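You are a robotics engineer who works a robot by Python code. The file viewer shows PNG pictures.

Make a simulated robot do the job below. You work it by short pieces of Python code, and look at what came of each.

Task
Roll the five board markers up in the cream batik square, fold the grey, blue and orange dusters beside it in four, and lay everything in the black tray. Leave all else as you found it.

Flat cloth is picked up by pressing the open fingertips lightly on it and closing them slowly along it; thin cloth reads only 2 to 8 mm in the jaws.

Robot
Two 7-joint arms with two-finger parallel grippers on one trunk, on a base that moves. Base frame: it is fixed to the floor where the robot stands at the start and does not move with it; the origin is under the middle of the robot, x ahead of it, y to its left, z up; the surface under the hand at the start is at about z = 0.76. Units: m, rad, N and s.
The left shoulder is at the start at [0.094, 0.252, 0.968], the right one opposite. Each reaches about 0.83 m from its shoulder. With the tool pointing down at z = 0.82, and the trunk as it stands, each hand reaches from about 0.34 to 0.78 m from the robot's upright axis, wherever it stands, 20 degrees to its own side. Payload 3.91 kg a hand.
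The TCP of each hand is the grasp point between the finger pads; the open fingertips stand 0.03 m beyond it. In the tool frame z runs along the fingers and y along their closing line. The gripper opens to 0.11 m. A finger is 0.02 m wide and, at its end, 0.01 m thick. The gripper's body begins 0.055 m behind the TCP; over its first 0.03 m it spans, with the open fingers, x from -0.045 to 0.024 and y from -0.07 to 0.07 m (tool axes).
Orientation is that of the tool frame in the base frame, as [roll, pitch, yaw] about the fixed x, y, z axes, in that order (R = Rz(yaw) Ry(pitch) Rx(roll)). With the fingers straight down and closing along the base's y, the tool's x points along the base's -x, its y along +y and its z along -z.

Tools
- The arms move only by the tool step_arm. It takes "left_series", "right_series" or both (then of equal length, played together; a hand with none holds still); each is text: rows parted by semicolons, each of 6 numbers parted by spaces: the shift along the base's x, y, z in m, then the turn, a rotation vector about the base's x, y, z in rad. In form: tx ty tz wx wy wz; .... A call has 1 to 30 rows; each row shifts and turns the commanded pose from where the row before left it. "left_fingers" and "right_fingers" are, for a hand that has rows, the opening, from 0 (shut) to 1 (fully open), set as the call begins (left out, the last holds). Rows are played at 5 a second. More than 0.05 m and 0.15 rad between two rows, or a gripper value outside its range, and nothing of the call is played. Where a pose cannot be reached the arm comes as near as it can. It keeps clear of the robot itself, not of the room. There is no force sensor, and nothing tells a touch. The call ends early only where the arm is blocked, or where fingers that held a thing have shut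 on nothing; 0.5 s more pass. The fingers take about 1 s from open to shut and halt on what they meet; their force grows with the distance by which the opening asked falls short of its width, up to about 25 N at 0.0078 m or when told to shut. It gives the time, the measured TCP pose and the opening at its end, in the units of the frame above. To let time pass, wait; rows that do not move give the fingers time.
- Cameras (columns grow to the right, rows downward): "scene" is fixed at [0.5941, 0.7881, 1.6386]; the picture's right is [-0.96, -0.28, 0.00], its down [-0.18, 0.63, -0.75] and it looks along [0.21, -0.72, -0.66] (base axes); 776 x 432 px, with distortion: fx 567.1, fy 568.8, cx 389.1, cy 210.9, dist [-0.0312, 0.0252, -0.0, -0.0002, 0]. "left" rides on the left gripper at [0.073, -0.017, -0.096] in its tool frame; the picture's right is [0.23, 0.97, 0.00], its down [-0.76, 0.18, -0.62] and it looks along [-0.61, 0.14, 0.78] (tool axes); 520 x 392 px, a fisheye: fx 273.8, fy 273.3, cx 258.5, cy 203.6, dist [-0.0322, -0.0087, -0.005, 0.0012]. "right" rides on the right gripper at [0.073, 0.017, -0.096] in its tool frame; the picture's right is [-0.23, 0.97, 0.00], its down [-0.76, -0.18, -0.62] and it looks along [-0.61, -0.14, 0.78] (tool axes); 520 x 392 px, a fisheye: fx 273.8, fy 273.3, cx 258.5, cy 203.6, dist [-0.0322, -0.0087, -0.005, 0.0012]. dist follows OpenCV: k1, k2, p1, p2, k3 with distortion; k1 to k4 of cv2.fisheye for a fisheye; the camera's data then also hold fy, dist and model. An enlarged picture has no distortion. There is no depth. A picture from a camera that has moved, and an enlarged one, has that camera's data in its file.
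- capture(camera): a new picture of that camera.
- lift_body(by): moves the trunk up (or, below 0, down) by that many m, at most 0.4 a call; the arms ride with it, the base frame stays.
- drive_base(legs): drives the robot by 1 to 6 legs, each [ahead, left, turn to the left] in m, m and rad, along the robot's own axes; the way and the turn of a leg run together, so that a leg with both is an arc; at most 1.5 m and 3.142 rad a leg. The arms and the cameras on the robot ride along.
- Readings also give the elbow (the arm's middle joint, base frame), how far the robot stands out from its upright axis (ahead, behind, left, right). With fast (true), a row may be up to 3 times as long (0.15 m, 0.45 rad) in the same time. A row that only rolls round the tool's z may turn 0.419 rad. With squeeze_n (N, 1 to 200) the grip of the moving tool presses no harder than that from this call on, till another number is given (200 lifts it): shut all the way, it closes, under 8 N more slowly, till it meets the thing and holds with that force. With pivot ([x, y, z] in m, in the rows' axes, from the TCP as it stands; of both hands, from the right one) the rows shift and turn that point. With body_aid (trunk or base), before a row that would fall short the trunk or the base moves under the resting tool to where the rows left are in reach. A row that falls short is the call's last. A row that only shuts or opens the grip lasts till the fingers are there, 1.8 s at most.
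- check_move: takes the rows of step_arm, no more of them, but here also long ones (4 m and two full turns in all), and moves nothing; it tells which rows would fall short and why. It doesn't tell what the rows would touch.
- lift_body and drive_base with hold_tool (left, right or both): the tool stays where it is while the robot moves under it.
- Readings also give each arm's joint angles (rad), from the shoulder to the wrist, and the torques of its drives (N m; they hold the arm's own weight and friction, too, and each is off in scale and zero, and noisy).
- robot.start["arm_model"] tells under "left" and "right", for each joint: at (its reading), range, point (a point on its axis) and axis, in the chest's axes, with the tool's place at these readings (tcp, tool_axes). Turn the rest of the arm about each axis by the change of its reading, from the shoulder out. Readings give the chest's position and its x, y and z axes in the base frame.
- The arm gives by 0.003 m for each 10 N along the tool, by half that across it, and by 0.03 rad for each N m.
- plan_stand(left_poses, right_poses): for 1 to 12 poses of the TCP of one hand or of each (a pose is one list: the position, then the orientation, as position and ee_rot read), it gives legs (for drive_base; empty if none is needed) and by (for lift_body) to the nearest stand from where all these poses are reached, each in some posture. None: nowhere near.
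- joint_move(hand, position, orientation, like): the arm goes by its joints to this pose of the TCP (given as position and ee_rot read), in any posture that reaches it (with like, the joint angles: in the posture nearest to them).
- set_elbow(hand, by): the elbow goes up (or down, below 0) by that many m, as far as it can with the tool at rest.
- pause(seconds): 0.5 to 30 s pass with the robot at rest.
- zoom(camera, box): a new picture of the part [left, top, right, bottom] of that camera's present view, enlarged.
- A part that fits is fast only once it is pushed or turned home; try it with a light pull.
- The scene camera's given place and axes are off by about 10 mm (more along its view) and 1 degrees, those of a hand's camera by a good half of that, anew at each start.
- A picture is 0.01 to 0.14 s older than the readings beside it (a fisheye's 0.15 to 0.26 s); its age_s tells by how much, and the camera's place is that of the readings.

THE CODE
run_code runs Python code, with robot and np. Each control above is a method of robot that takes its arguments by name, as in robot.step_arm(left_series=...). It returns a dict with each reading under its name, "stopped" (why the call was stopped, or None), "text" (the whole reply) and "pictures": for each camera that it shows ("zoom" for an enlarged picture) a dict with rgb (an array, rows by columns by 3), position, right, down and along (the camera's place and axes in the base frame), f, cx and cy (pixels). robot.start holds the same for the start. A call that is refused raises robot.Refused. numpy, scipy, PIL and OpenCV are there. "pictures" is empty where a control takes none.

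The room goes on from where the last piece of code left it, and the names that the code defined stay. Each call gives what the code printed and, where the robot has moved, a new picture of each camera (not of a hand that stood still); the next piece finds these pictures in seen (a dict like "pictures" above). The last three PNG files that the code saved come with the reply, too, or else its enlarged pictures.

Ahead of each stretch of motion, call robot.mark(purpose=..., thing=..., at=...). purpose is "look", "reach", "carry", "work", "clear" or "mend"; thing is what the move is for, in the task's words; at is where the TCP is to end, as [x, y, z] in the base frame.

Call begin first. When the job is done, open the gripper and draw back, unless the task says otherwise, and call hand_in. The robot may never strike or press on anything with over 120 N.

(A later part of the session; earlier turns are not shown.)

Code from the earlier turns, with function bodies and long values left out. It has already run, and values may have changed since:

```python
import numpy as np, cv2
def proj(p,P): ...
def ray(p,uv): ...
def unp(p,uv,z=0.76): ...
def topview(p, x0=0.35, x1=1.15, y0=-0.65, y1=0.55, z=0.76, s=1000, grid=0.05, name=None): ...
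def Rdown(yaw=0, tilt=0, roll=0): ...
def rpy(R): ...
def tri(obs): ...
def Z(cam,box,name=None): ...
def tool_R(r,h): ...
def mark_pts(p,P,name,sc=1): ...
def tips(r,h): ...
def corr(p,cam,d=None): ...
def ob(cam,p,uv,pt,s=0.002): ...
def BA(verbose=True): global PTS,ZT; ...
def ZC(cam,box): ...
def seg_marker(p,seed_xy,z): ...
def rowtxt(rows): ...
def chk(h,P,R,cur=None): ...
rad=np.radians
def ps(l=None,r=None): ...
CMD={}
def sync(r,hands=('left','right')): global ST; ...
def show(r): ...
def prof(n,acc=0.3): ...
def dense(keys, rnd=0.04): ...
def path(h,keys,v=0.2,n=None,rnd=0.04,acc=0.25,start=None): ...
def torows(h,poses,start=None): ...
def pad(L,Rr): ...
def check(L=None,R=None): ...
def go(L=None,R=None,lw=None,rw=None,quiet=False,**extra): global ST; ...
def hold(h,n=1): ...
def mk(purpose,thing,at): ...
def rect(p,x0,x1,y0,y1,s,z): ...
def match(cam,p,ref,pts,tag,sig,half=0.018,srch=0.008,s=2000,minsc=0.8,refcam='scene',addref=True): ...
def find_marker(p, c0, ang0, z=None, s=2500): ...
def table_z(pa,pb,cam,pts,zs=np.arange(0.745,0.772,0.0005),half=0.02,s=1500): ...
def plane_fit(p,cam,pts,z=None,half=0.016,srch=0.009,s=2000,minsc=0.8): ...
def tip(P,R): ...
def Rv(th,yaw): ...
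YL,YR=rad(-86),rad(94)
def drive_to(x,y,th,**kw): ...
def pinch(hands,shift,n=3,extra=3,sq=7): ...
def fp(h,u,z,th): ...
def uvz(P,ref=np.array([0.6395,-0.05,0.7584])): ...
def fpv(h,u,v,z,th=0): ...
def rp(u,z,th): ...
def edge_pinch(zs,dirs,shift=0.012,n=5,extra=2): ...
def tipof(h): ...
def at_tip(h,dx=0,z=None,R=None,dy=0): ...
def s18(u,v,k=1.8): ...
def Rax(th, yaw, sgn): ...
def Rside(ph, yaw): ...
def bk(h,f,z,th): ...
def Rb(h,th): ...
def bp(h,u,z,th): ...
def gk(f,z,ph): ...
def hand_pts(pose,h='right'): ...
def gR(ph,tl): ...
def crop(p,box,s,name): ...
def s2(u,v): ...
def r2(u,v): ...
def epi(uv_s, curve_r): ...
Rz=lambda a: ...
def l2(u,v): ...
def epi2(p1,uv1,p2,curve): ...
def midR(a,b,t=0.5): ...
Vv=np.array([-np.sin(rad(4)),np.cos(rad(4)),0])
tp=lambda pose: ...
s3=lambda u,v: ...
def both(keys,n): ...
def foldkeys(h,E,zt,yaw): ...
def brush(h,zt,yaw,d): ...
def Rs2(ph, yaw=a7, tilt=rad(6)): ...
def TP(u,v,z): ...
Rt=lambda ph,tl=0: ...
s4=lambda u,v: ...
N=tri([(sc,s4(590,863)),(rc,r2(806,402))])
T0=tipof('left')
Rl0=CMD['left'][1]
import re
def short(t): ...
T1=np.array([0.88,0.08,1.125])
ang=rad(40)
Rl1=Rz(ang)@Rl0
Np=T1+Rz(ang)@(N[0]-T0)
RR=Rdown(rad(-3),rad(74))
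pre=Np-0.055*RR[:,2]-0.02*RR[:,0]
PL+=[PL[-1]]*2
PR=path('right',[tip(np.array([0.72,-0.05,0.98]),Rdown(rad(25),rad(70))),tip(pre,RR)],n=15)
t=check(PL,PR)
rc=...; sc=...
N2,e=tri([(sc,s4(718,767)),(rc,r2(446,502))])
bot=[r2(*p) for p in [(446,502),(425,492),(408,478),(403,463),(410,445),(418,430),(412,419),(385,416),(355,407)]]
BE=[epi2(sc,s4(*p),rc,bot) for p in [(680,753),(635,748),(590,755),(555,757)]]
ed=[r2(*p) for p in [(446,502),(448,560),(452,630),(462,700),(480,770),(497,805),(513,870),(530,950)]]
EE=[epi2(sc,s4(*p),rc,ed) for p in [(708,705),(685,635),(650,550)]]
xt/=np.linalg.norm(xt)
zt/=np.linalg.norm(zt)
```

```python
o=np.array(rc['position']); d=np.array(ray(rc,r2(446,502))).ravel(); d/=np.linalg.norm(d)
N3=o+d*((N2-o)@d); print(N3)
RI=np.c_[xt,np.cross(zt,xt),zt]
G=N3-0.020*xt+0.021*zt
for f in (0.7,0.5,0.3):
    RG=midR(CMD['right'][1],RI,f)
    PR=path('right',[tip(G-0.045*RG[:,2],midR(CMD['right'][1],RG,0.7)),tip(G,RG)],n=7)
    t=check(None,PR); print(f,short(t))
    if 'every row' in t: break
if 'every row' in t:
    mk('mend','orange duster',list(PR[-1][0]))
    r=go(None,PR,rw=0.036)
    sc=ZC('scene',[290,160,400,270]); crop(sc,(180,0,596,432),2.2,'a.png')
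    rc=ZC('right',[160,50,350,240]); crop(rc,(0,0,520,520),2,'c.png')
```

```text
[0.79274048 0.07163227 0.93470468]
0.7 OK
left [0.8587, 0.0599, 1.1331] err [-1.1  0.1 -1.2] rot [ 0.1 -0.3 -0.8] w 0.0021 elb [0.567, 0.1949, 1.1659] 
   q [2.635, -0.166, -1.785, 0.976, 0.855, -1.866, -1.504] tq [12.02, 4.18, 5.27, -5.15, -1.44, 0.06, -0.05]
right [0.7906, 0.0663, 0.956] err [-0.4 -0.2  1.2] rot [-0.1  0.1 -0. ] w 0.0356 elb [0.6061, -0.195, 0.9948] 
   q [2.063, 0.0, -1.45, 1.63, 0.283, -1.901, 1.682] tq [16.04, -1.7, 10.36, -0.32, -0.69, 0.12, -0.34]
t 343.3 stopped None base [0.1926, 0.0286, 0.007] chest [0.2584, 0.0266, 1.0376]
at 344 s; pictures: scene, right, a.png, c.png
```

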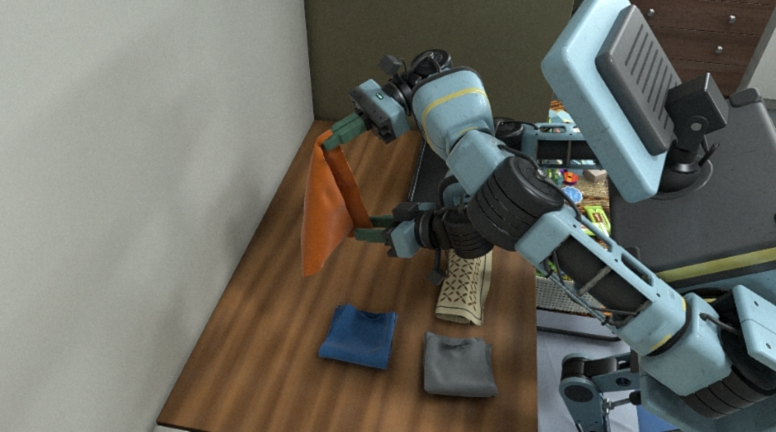

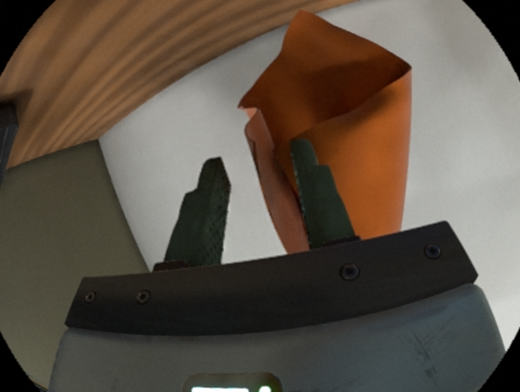

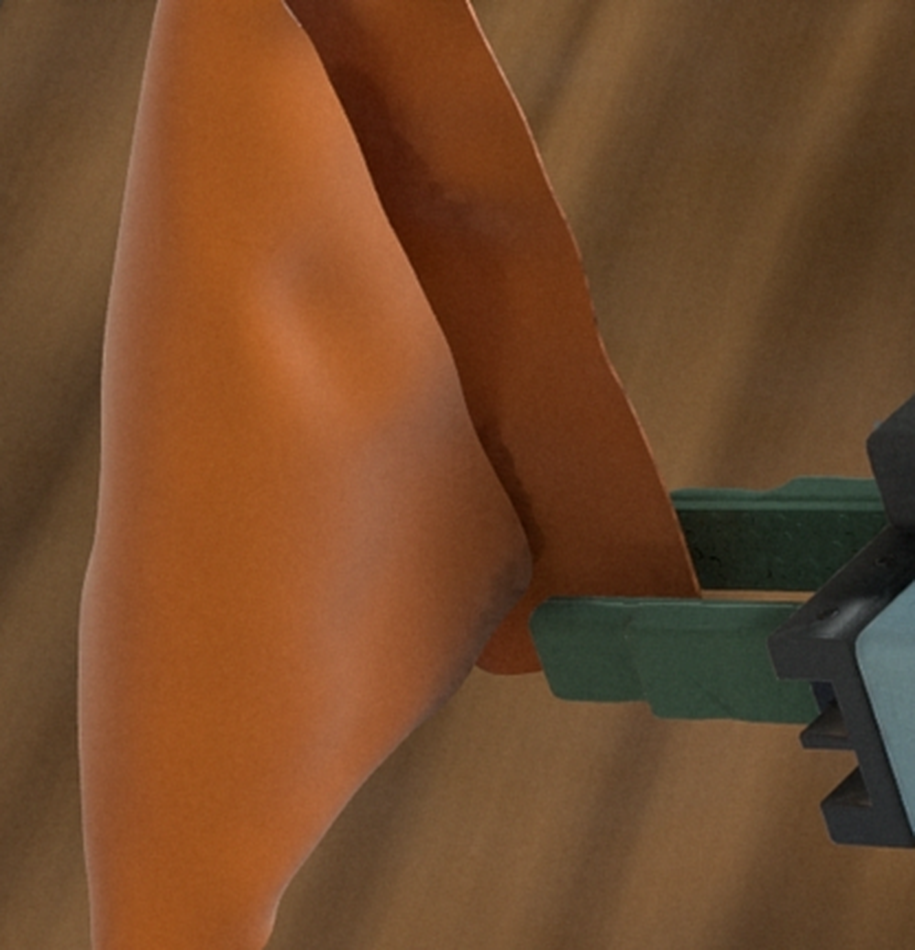

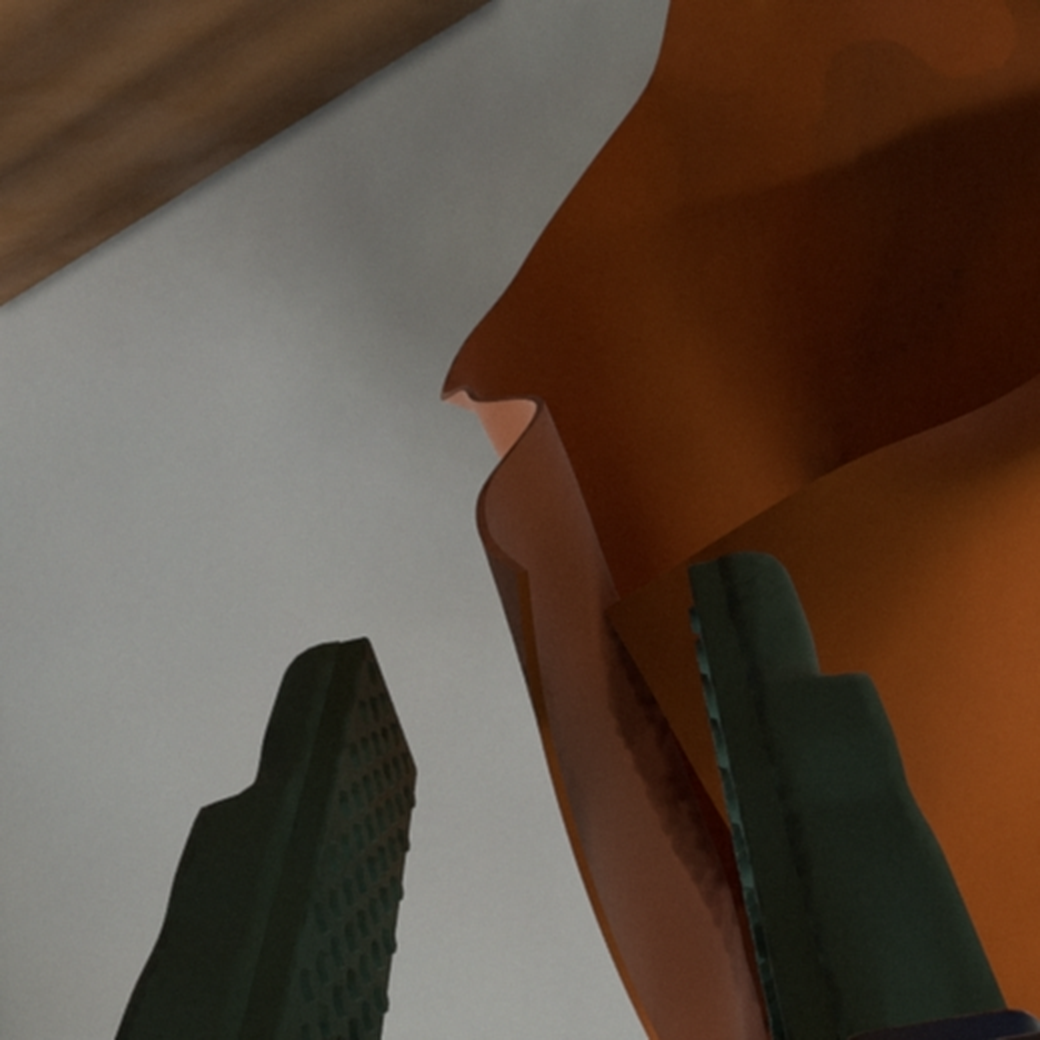

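```python
r=go(None,hold('right',3),rw=0.0,squeeze_n=15,quiet=True); print(r['right_width'])
RLv=Rv(0,YL); RRv=Rv(0,YR)
C0=np.array([0.745,-0.05,1.04]); w=0.186
kL=[tip(np.array([0.815,0.062,1.09]),midR(CMD['left'][1],RLv)), tip(C0+Vv*w/2,RLv)]
kR=[tip(np.array([0.785,-0.07,0.975]),midR(CMD['right'][1],RRv)), tip(C0-Vv*w/2+np.array([0,0,0.004]),RRv)]
PL=path('left',kL,n=22); PR=path('right',kR,n=22)
print([float(round(np.linalg.norm(tp(a)-tp(b)),3)) for a,b in zip(PL,PR)])
t=check(PL,PR); print(short(t))
rc=ZC('right',[160,50,350,240]); crop(rc,(0,0,520,520),2,'c.png')
```

```text
0.0021
[0.192, 0.189, 0.185, 0.18, 0.176, 0.173, 0.171, 0.171, 0.172, 0.174, 0.176, 0.173, 0.169, 0.167, 0.167, 0.168, 0.17, 0.174, 0.178, 0.182, 0.185, 0.186]
left hand would fall short: row 3 row 3: the arm would meet the robot's body | right hand would fall short: row 14 row 14: the arm would meet the other arm
at 346 s; pictures: scene, right, c.png
```

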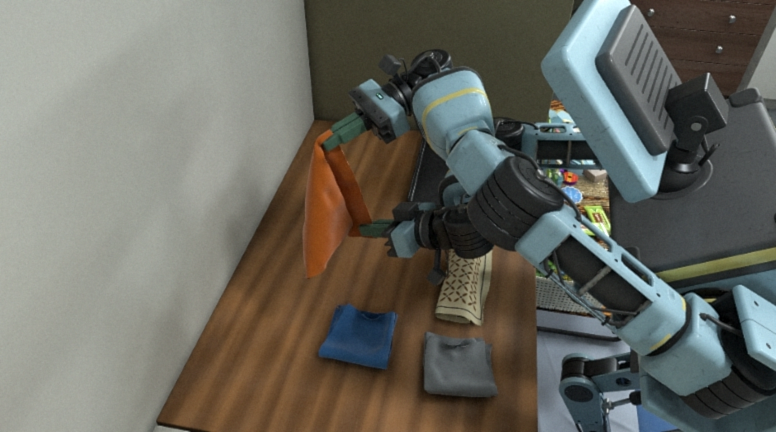

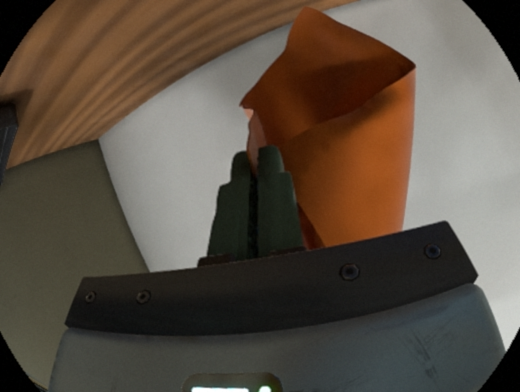

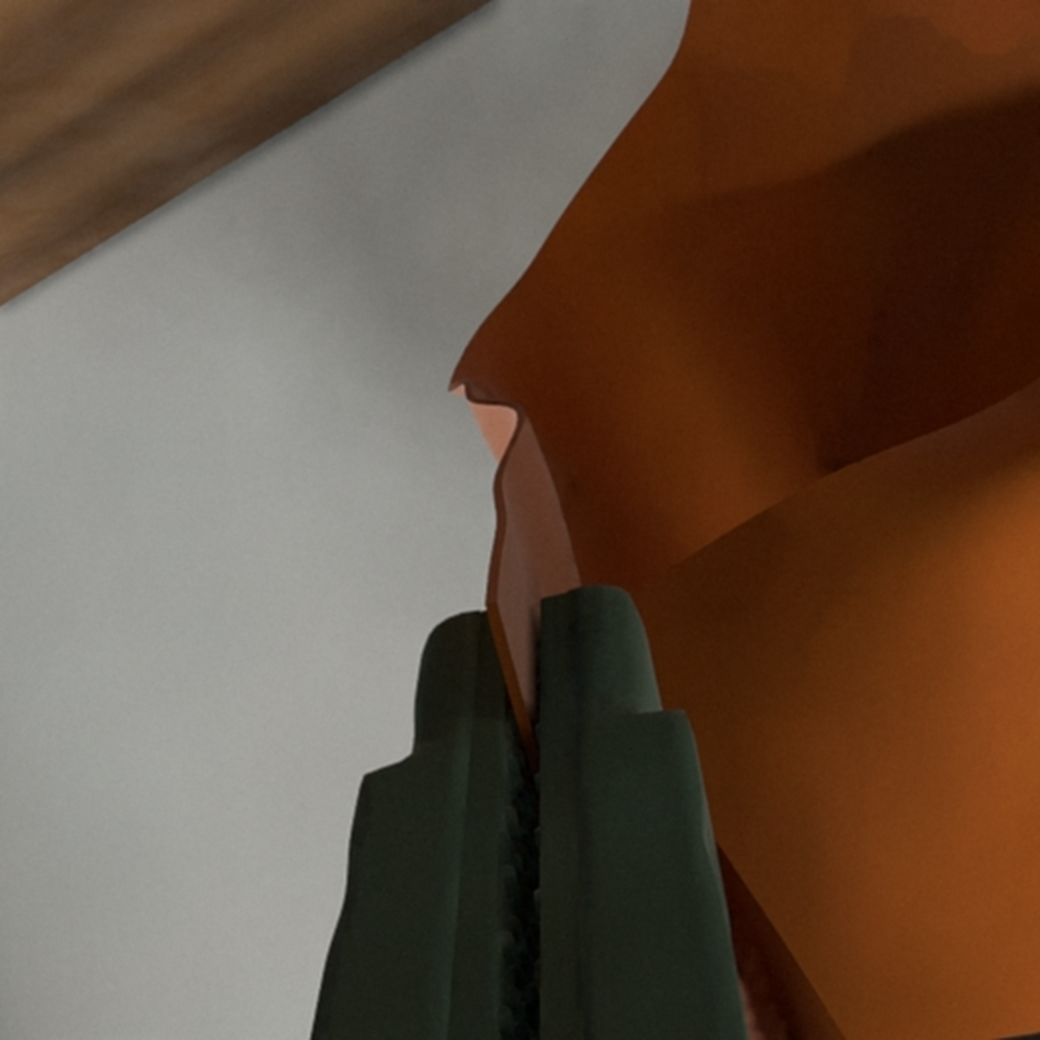

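```python
RB2=Rdown(rad(192),rad(-66))
kL=[tip(np.array([0.845,0.075,1.115]),RB2), tip(np.array([0.79,0.06,1.075]),midR(RB2,RLv,0.55)), tip(C0+Vv*w/2,RLv)]
kR=[tip(np.array([0.80,-0.005,0.955]),Rdown(rad(18),rad(62))), tip(np.array([0.772,-0.09,0.99]),Rdown(rad(58),rad(36))), tip(C0-Vv*w/2+np.array([0,0,0.004]),RRv)]
PL=path('left',kL,n=24); PR=path('right',kR,n=24)
print([float(round(np.linalg.norm(tp(a)-tp(b)),3)) for a,b in zip(PL,PR)])
t=check(PL,PR); print(short(t))
if 'every row' in t and max(np.linalg.norm(tp(a)-tp(b)) for a,b in zip(PL,PR))<0.196:
    mk('mend','orange duster',list(PL[-1][0]))
    r=go(PL,PR)
    robot.pause(seconds=1.0)
    sc=ZC('scene',[340,110,480,300]); crop(sc,(150,0,626,432),2.2,'a.png')
    lc=ZC('left',[190,40,330,220]); crop(lc,(0,0,520,520),2,'b.png')
    rc=ZC('right',[190,40,330,220]); crop(rc,(0,0,520,520),2,'c.png')
```

```text
[0.193, 0.191, 0.189, 0.187, 0.185, 0.183, 0.182, 0.179, 0.176, 0.173, 0.172, 0.172, 0.174, 0.176, 0.176, 0.174, 0.174, 0.174, 0.176, 0.178, 0.181, 0.184, 0.185, 0.186]
OK
left [0.7371, 0.0426, 1.0693] err [-1.4 -0.2 -0.7] rot [ 0.  -0.6 -0. ] w 0.0021 elb [0.5791, 0.2913, 1.1641] 
   q [2.59, 0.126, -1.485, 1.164, 1.901, -1.848, -0.4] tq [10.53, 2.4, 6.73, -3.7, 0.06, 0.13, -0.12]
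right [0.7507, -0.1425, 1.0756] err [-0.8  0.3  1.6] rot [-0.2 -0.  -0.1] w 0.0021 elb [0.5561, -0.353, 1.1549] 
   q [2.594, 0.483, -1.499, 1.339, 1.887, -1.913, -0.716] tq [16.67, -2.44, 9.41, -3.12, 0.15, -0.02, -0.36]
t 350.7 stopped None base [0.1926, 0.0285, 0.007] chest [0.2584, 0.0264, 1.0368]
at 352 s; pictures: scene, right, left, a.png, b.png, c.png
```

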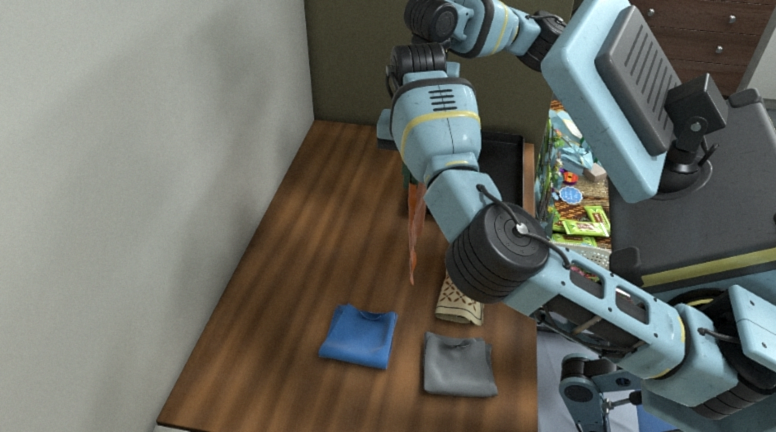

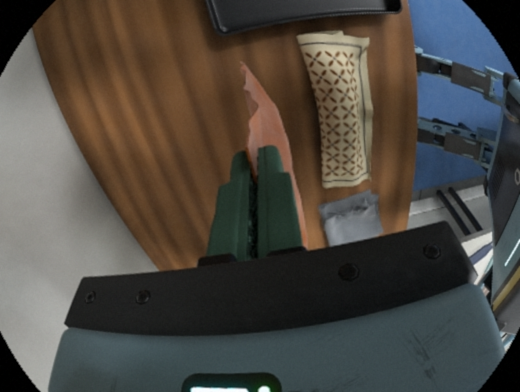

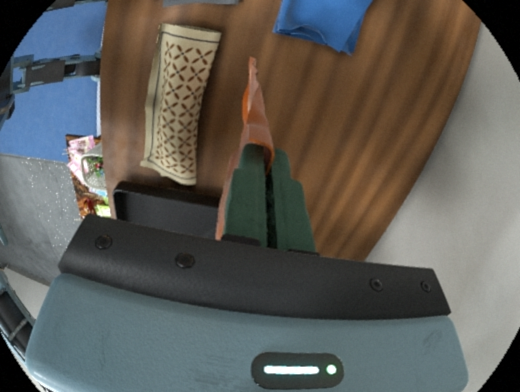

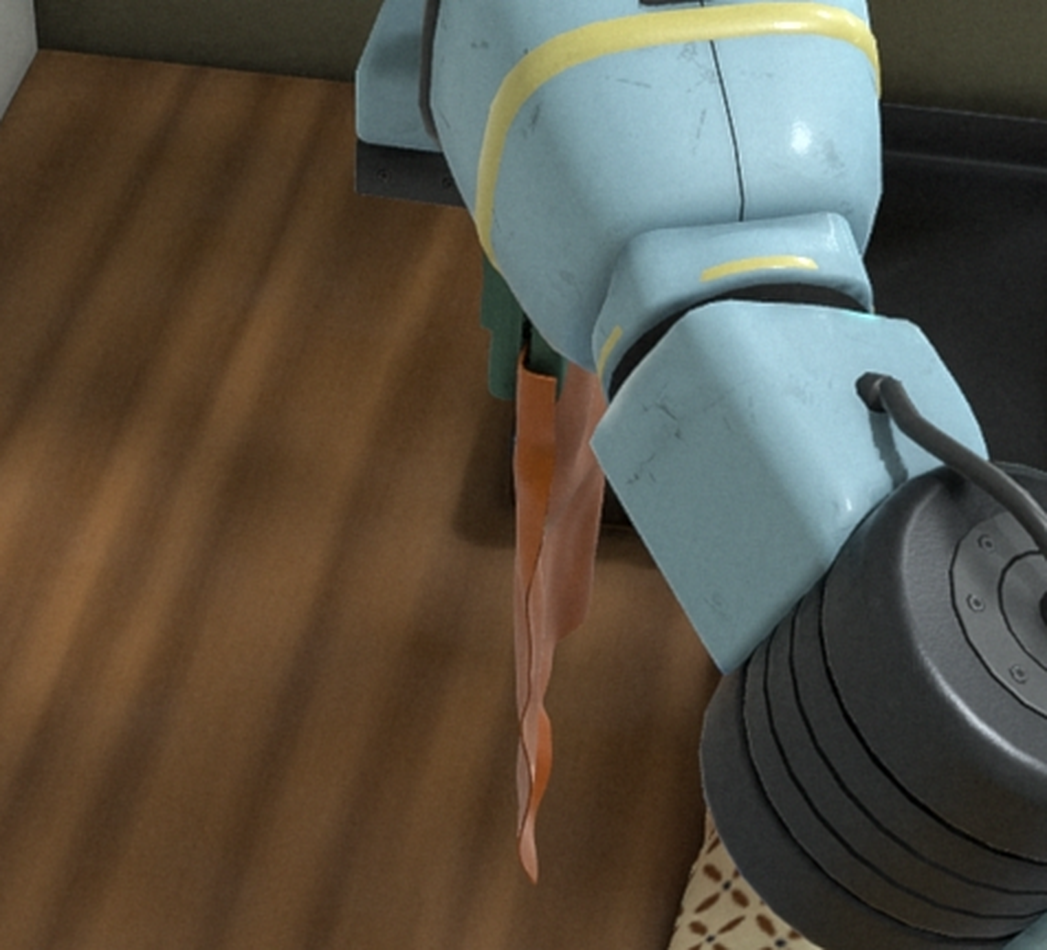

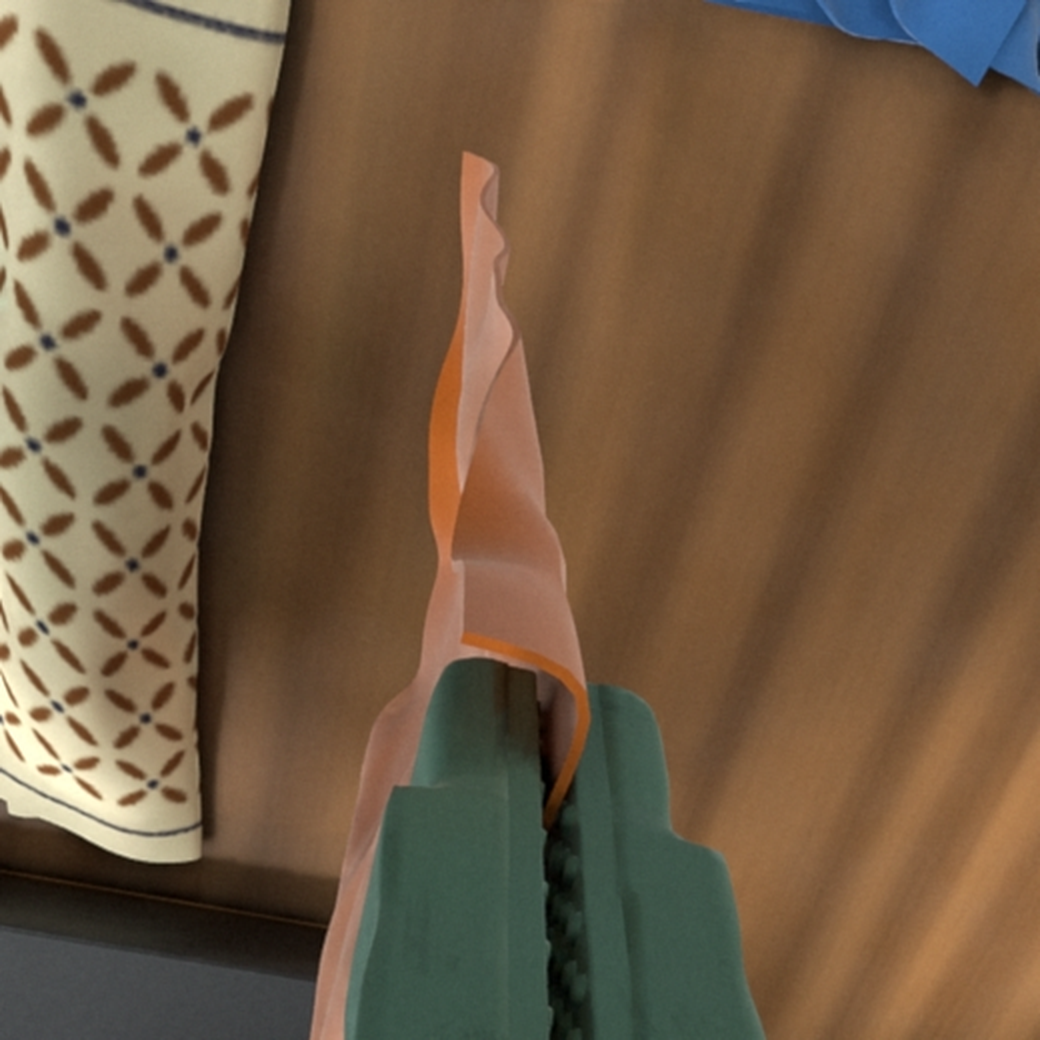

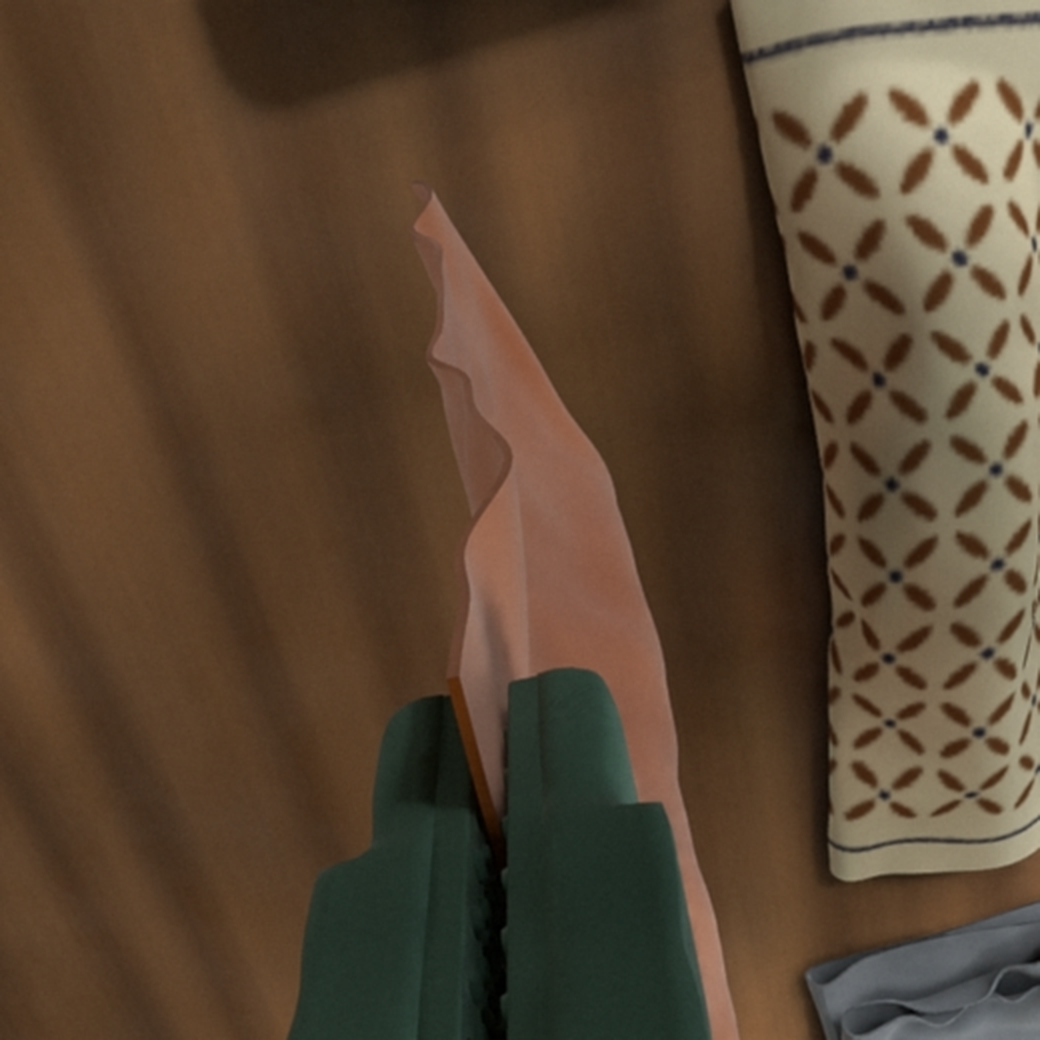

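```python
PL,PR=both([(-0.012,0.25,0.192,0),(-0.006,0.215,0.193,0),(0.037,0.17,0.193,-3),(0.107,0.11,0.193,-12),(0.198,0.06,0.193,-26)],21)
t=check(PL,PR); print(short(t))
if 'every row' in t:
    mk('work','orange duster',list(PL[-1][0]))
    r=go(PL,PR)
    sc=ZC('scene',[300,170,480,310]); crop(sc,(0,0,776,432),1.6,'a.png')
    lc=corr(robot.capture(camera='left')['pictures']['left'],'left'); rc=corr(robot.capture(camera='right')['pictures']['right'],'right')
    topview(lc,0.65,1.02,-0.25,0.15,z=0.757,s=2200,name='b.png'); topview(rc,0.65,1.02,-0.25,0.15,z=0.763,s=2200,name='c.png')
```

```text
OK
left [0.9222, 0.0588, 0.8422] err [-0.5 -0.4 -1.8] rot [ 0.1 -0.4 -0.1] w 0.0021 elb [0.608, 0.2572, 1.0389] 
   q [2.225, 0.023, -1.758, 0.859, 1.353, -1.194, -0.588] tq [14.3, 1.21, 5.86, -3.16, -0.65, 0.45, -0.11]
right [0.9361, -0.1334, 0.8489] err [-0.  -0.   0.9] rot [0.2 0.  0.2] w 0.0021 elb [0.5971, -0.3131, 1.0301] 
   q [2.187, 0.354, -1.63, 1.047, 1.333, -1.168, -0.89] tq [20.09, -1.44, 9.45, -1.59, -0.06, 0.43, -0.31]
t 356.4 stopped None base [0.1926, 0.0285, 0.007] chest [0.2585, 0.0265, 1.0375]
at 357 s; pictures: scene, right, left, a.png, b.png, c.png
```

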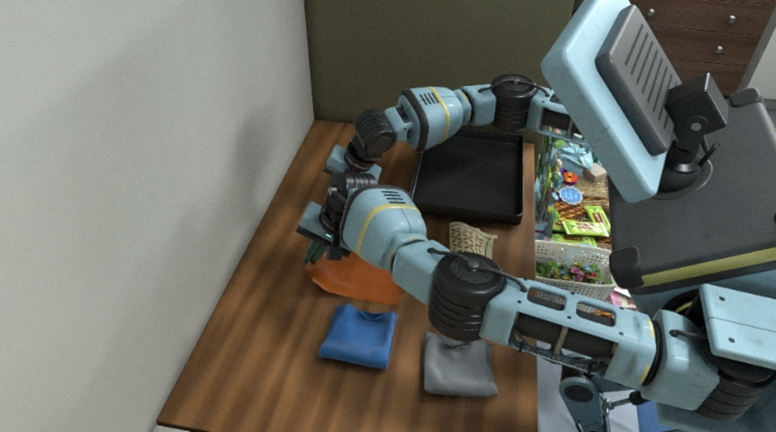

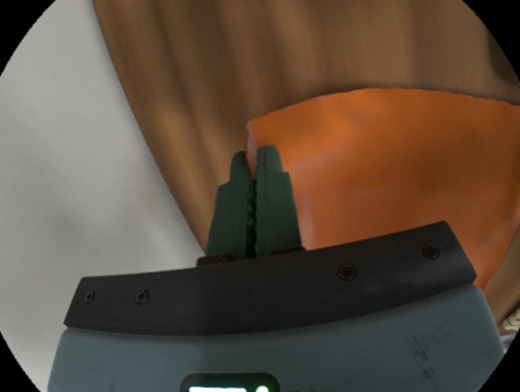

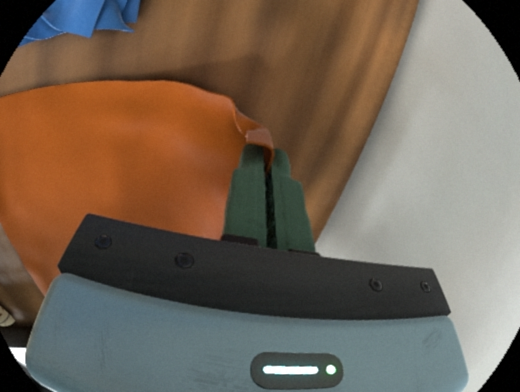

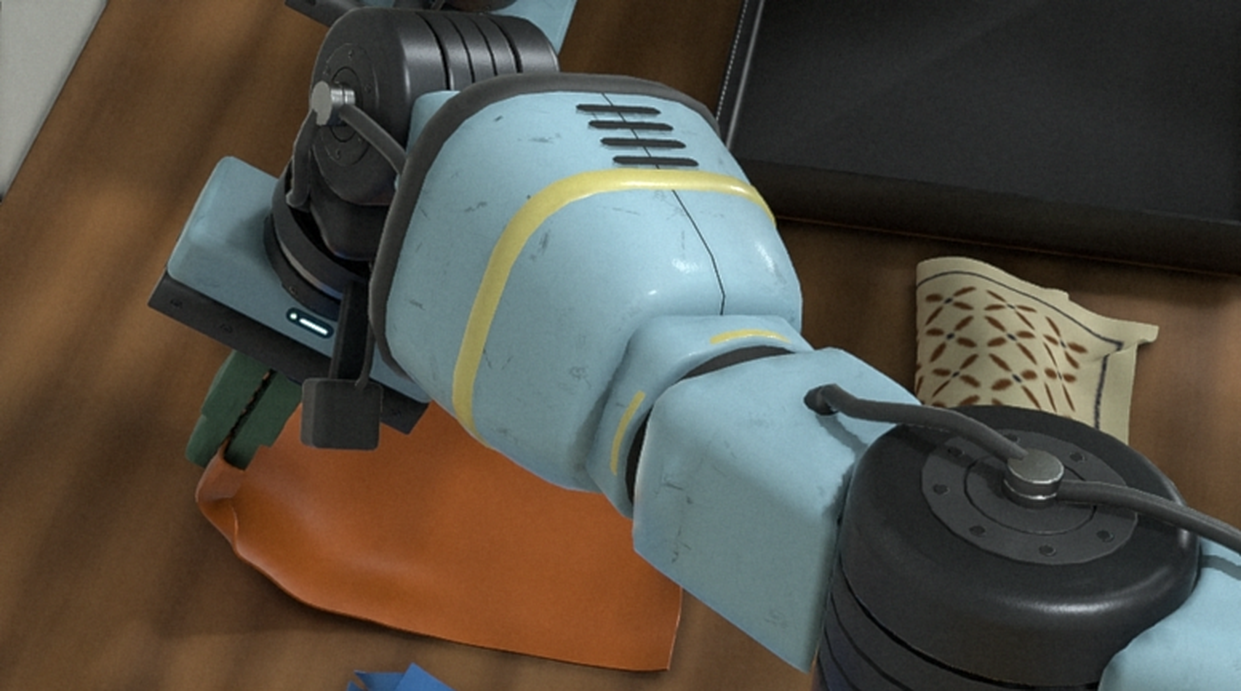

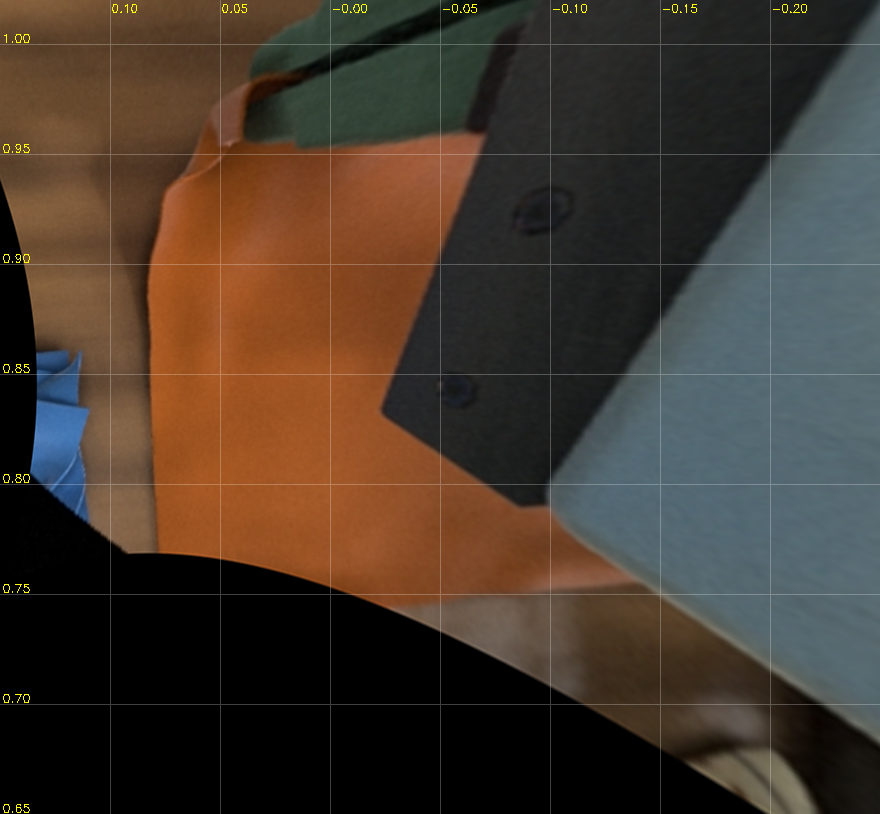

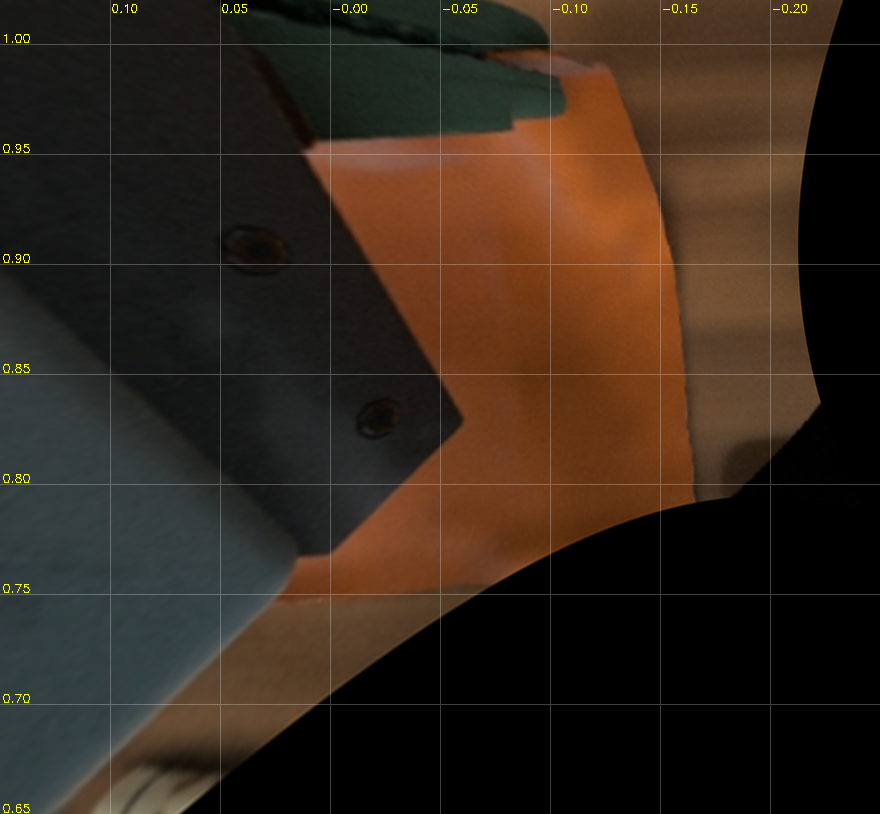

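```python
Cc=np.array(unp(sc,(668/1.6,670/1.6),0.759)).ravel(); print('C scene',Cc)
a8=rad(4.5); U8=np.array([np.cos(a8),np.sin(a8),0]); V8=np.array([-np.sin(a8),np.cos(a8),0])
EL=np.array([Cc[0],0.075,0])+0.036*U8-0.029*V8; ER=np.array([0.762,-0.168,0])+0.036*U8+0.021*V8
print(EL,ER,np.linalg.norm(EL-ER))
def foldkeys(h,E,zt,yaw):
    T=tipof(h); out=[]
    for f,hh,th in [(0.42,0.085,-26),(0.75,0.062,-30),(1.0,0.02,-33)]:
        P=T*(1-f)+E*f; P[2]=zt+hh
        out.append(tip(P,Rv(rad(th),yaw)))
    return out
PL=path('left',foldkeys('left',EL,0.758,YL),n=13); PR=path('right',foldkeys('right',ER,0.762,YR),n=13)
t=check(PL,PR); print(short(t))
if 'every row' in t:
    mk('work','orange duster',list(PL[-1][0]))
    r=go(PL,PR)
    sc=ZC('scene',[335,205,425,315]); crop(sc,(150,0,626,432),2.2,'a.png')
    lc=corr(robot.capture(camera='left')['pictures']['left'],'left'); rc=corr(robot.capture(camera='right')['pictures']['right'],'right')
    topview(lc,0.68,0.95,-0.1,0.15,z=0.757,s=3200,name='b.png'); topview(rc,0.70,0.97,-0.25,0.0,z=0.763,s=3200,name='c.png')
```

```text
C scene [0.74581904 0.07195994 0.759     ]
[0.78398338 0.04891392 0.        ] [ 0.79624138 -0.14424021  0.        ] 0.19354270285337916
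OK
left [0.7669, 0.048, 0.8019] err [-0.8  0.2 -1.3] rot [ 0.2 -0.4  0. ] w 0.0021 elb [0.6042, 0.3289, 1.0531] 
   q [2.278, 0.236, -1.897, 1.735, 1.021, -1.299, 0.152] tq [11.24, 1.1, 8.47, -3.51, -0.68, 0.01, -0.15]
right [0.7798, -0.1446, 0.8083] err [-0.1  0.8  1.1] rot [ 0.  -0.3 -0. ] w 0.0021 elb [0.543, -0.425, 1.023] 
   q [2.175, 0.728, -1.763, 1.941, 0.939, -1.194, -0.264] tq [15.21, -0.82, 10.66, -0.74, -0.39, 0.29, -0.31]
t 359.7 stopped None base [0.1926, 0.0286, 0.007] chest [0.2583, 0.0265, 1.0379]
at 360 s; pictures: scene, right, left, a.png, b.png, c.png
```

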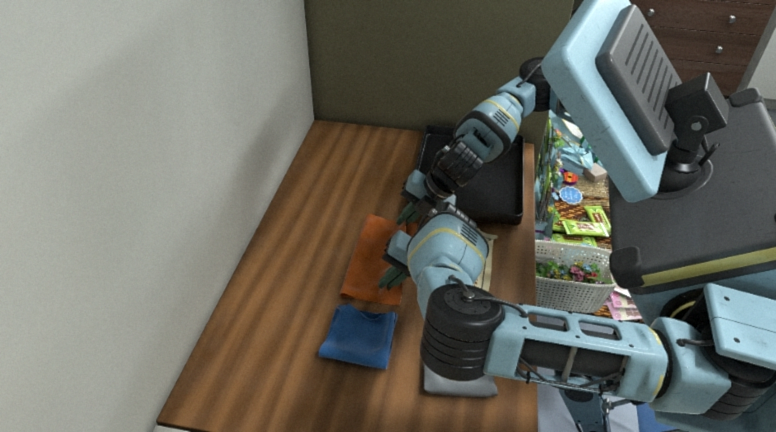

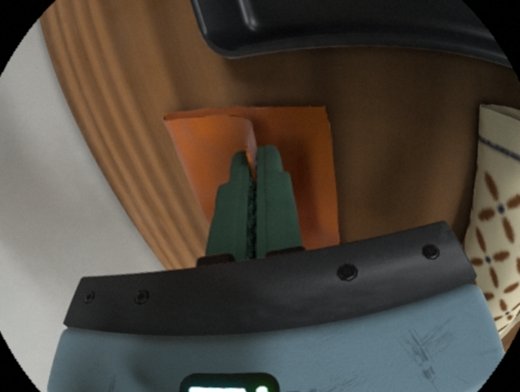

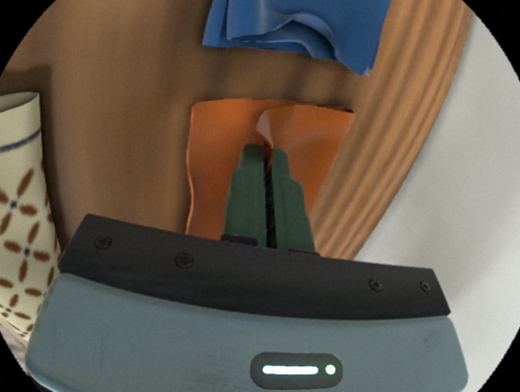

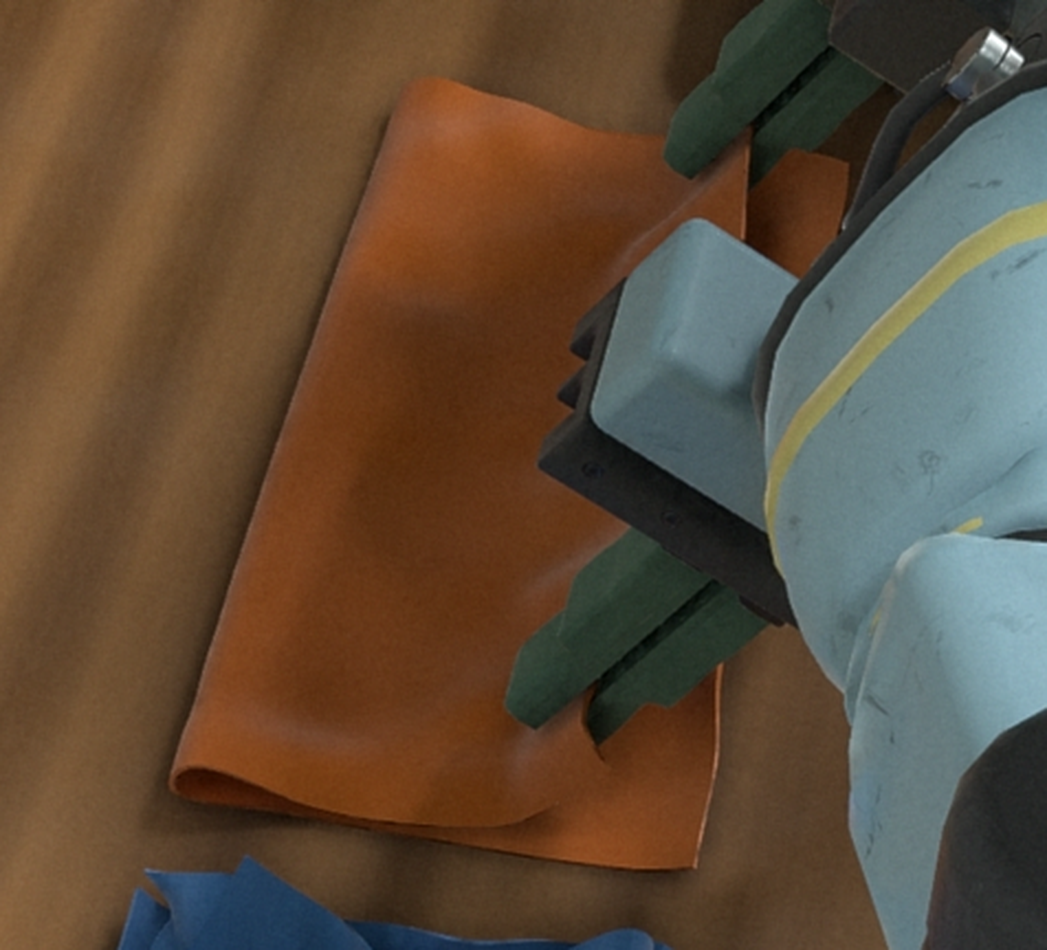

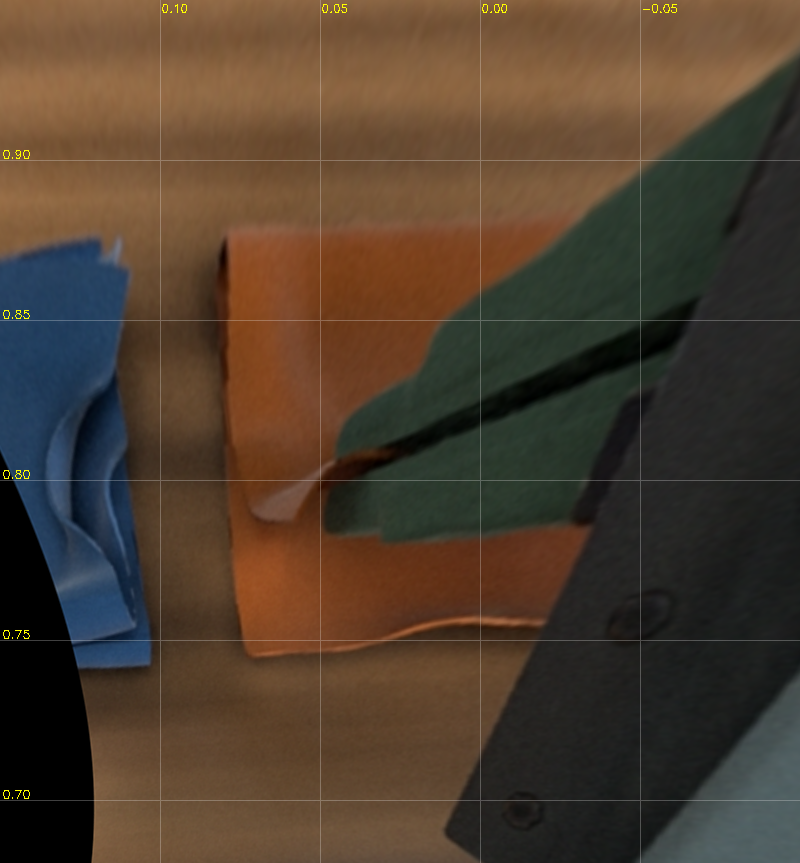

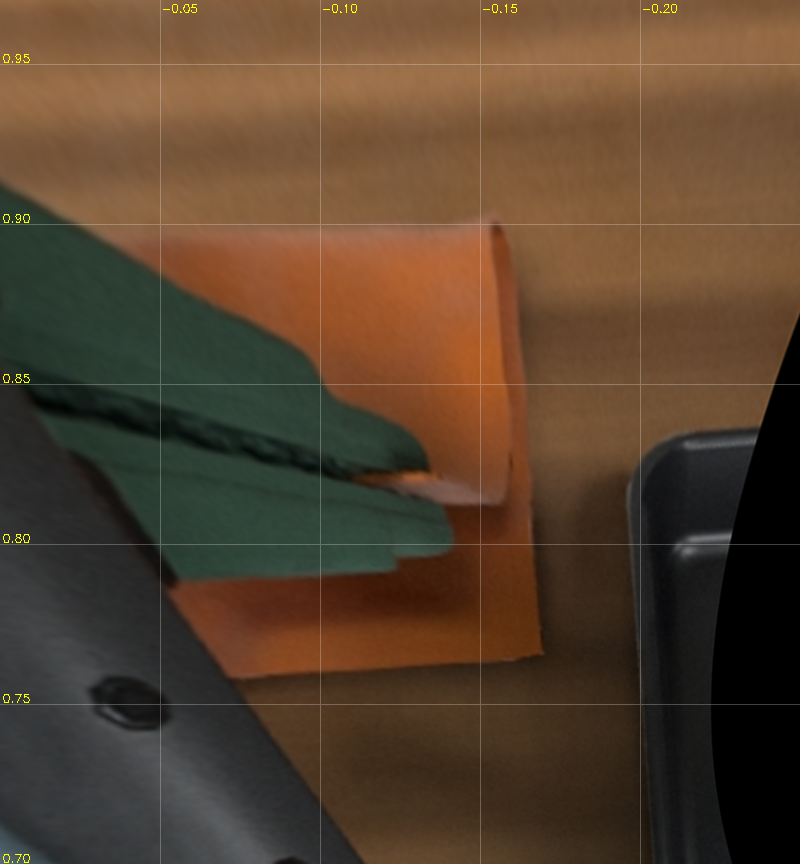

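```python
def brush(h,zt,yaw,d):
    T=tipof(h); k=[]
    for s,hh,th in [(0.008,0.016,-20),(0.028,0.011,-5),(0.052,0.011,5),(0.060,0.03,5),(0.060,0.07,3)]:
        P=T-d*s; P[2]=zt+hh; k.append(tip(P,Rv(rad(th),yaw)))
    return k
kL=brush('left',0.758,YL,U8); kR=brush('right',0.761,YR,U8)
PL=hold('left',2)+path('left',kL,n=12,rnd=0.01); PR=hold('right',2)+path('right',kR,n=12,rnd=0.01)
t=check(PL,PR); print(short(t))
if 'every row' in t:
    mk('clear','orange duster',list(PL[-1][0]))
    r=go(PL,PR,lw=0.024,rw=0.024)
    sc=ZC('scene',[335,205,425,315]); crop(sc,(150,0,626,432),2.2,'a.png')
    lc=corr(robot.capture(camera='left')['pictures']['left'],'left'); rc=corr(robot.capture(camera='right')['pictures']['right'],'right')
    topview(lc,0.70,0.97,-0.22,0.12,z=0.757,s=2800,name='b.png'); topview(rc,0.70,0.97,-0.22,0.12,z=0.763,s=2800,name='c.png')
```

```text
OK
left [0.7248, 0.0445, 0.8571] err [-0.9  0.2 -0.9] rot [ 0.2 -0.5 -0.1] w 0.0239 elb [0.604, 0.324, 1.062] 
   q [2.288, 0.225, -1.672, 1.471, 1.735, -1.524, -0.271] tq [12.47, 0.78, 8.03, -3.88, 0.19, 0.01, -0.19]
right [0.7368, -0.1484, 0.862] err [-1.2  0.4  1. ] rot [-0.1 -0.1  0.2] w 0.0239 elb [0.561, -0.3951, 1.057] 
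   q [2.285, 0.621, -1.656, 1.653, 1.703, -1.574, -0.62] tq [17.19, -1.53, 10.71, -2.31, 0.29, 0.0, -0.34]
t 363.1 stopped None base [0.1926, 0.0285, 0.007] chest [0.2584, 0.0265, 1.0374]
at 363 s; pictures: scene, right, left, a.png, b.png, c.png
```

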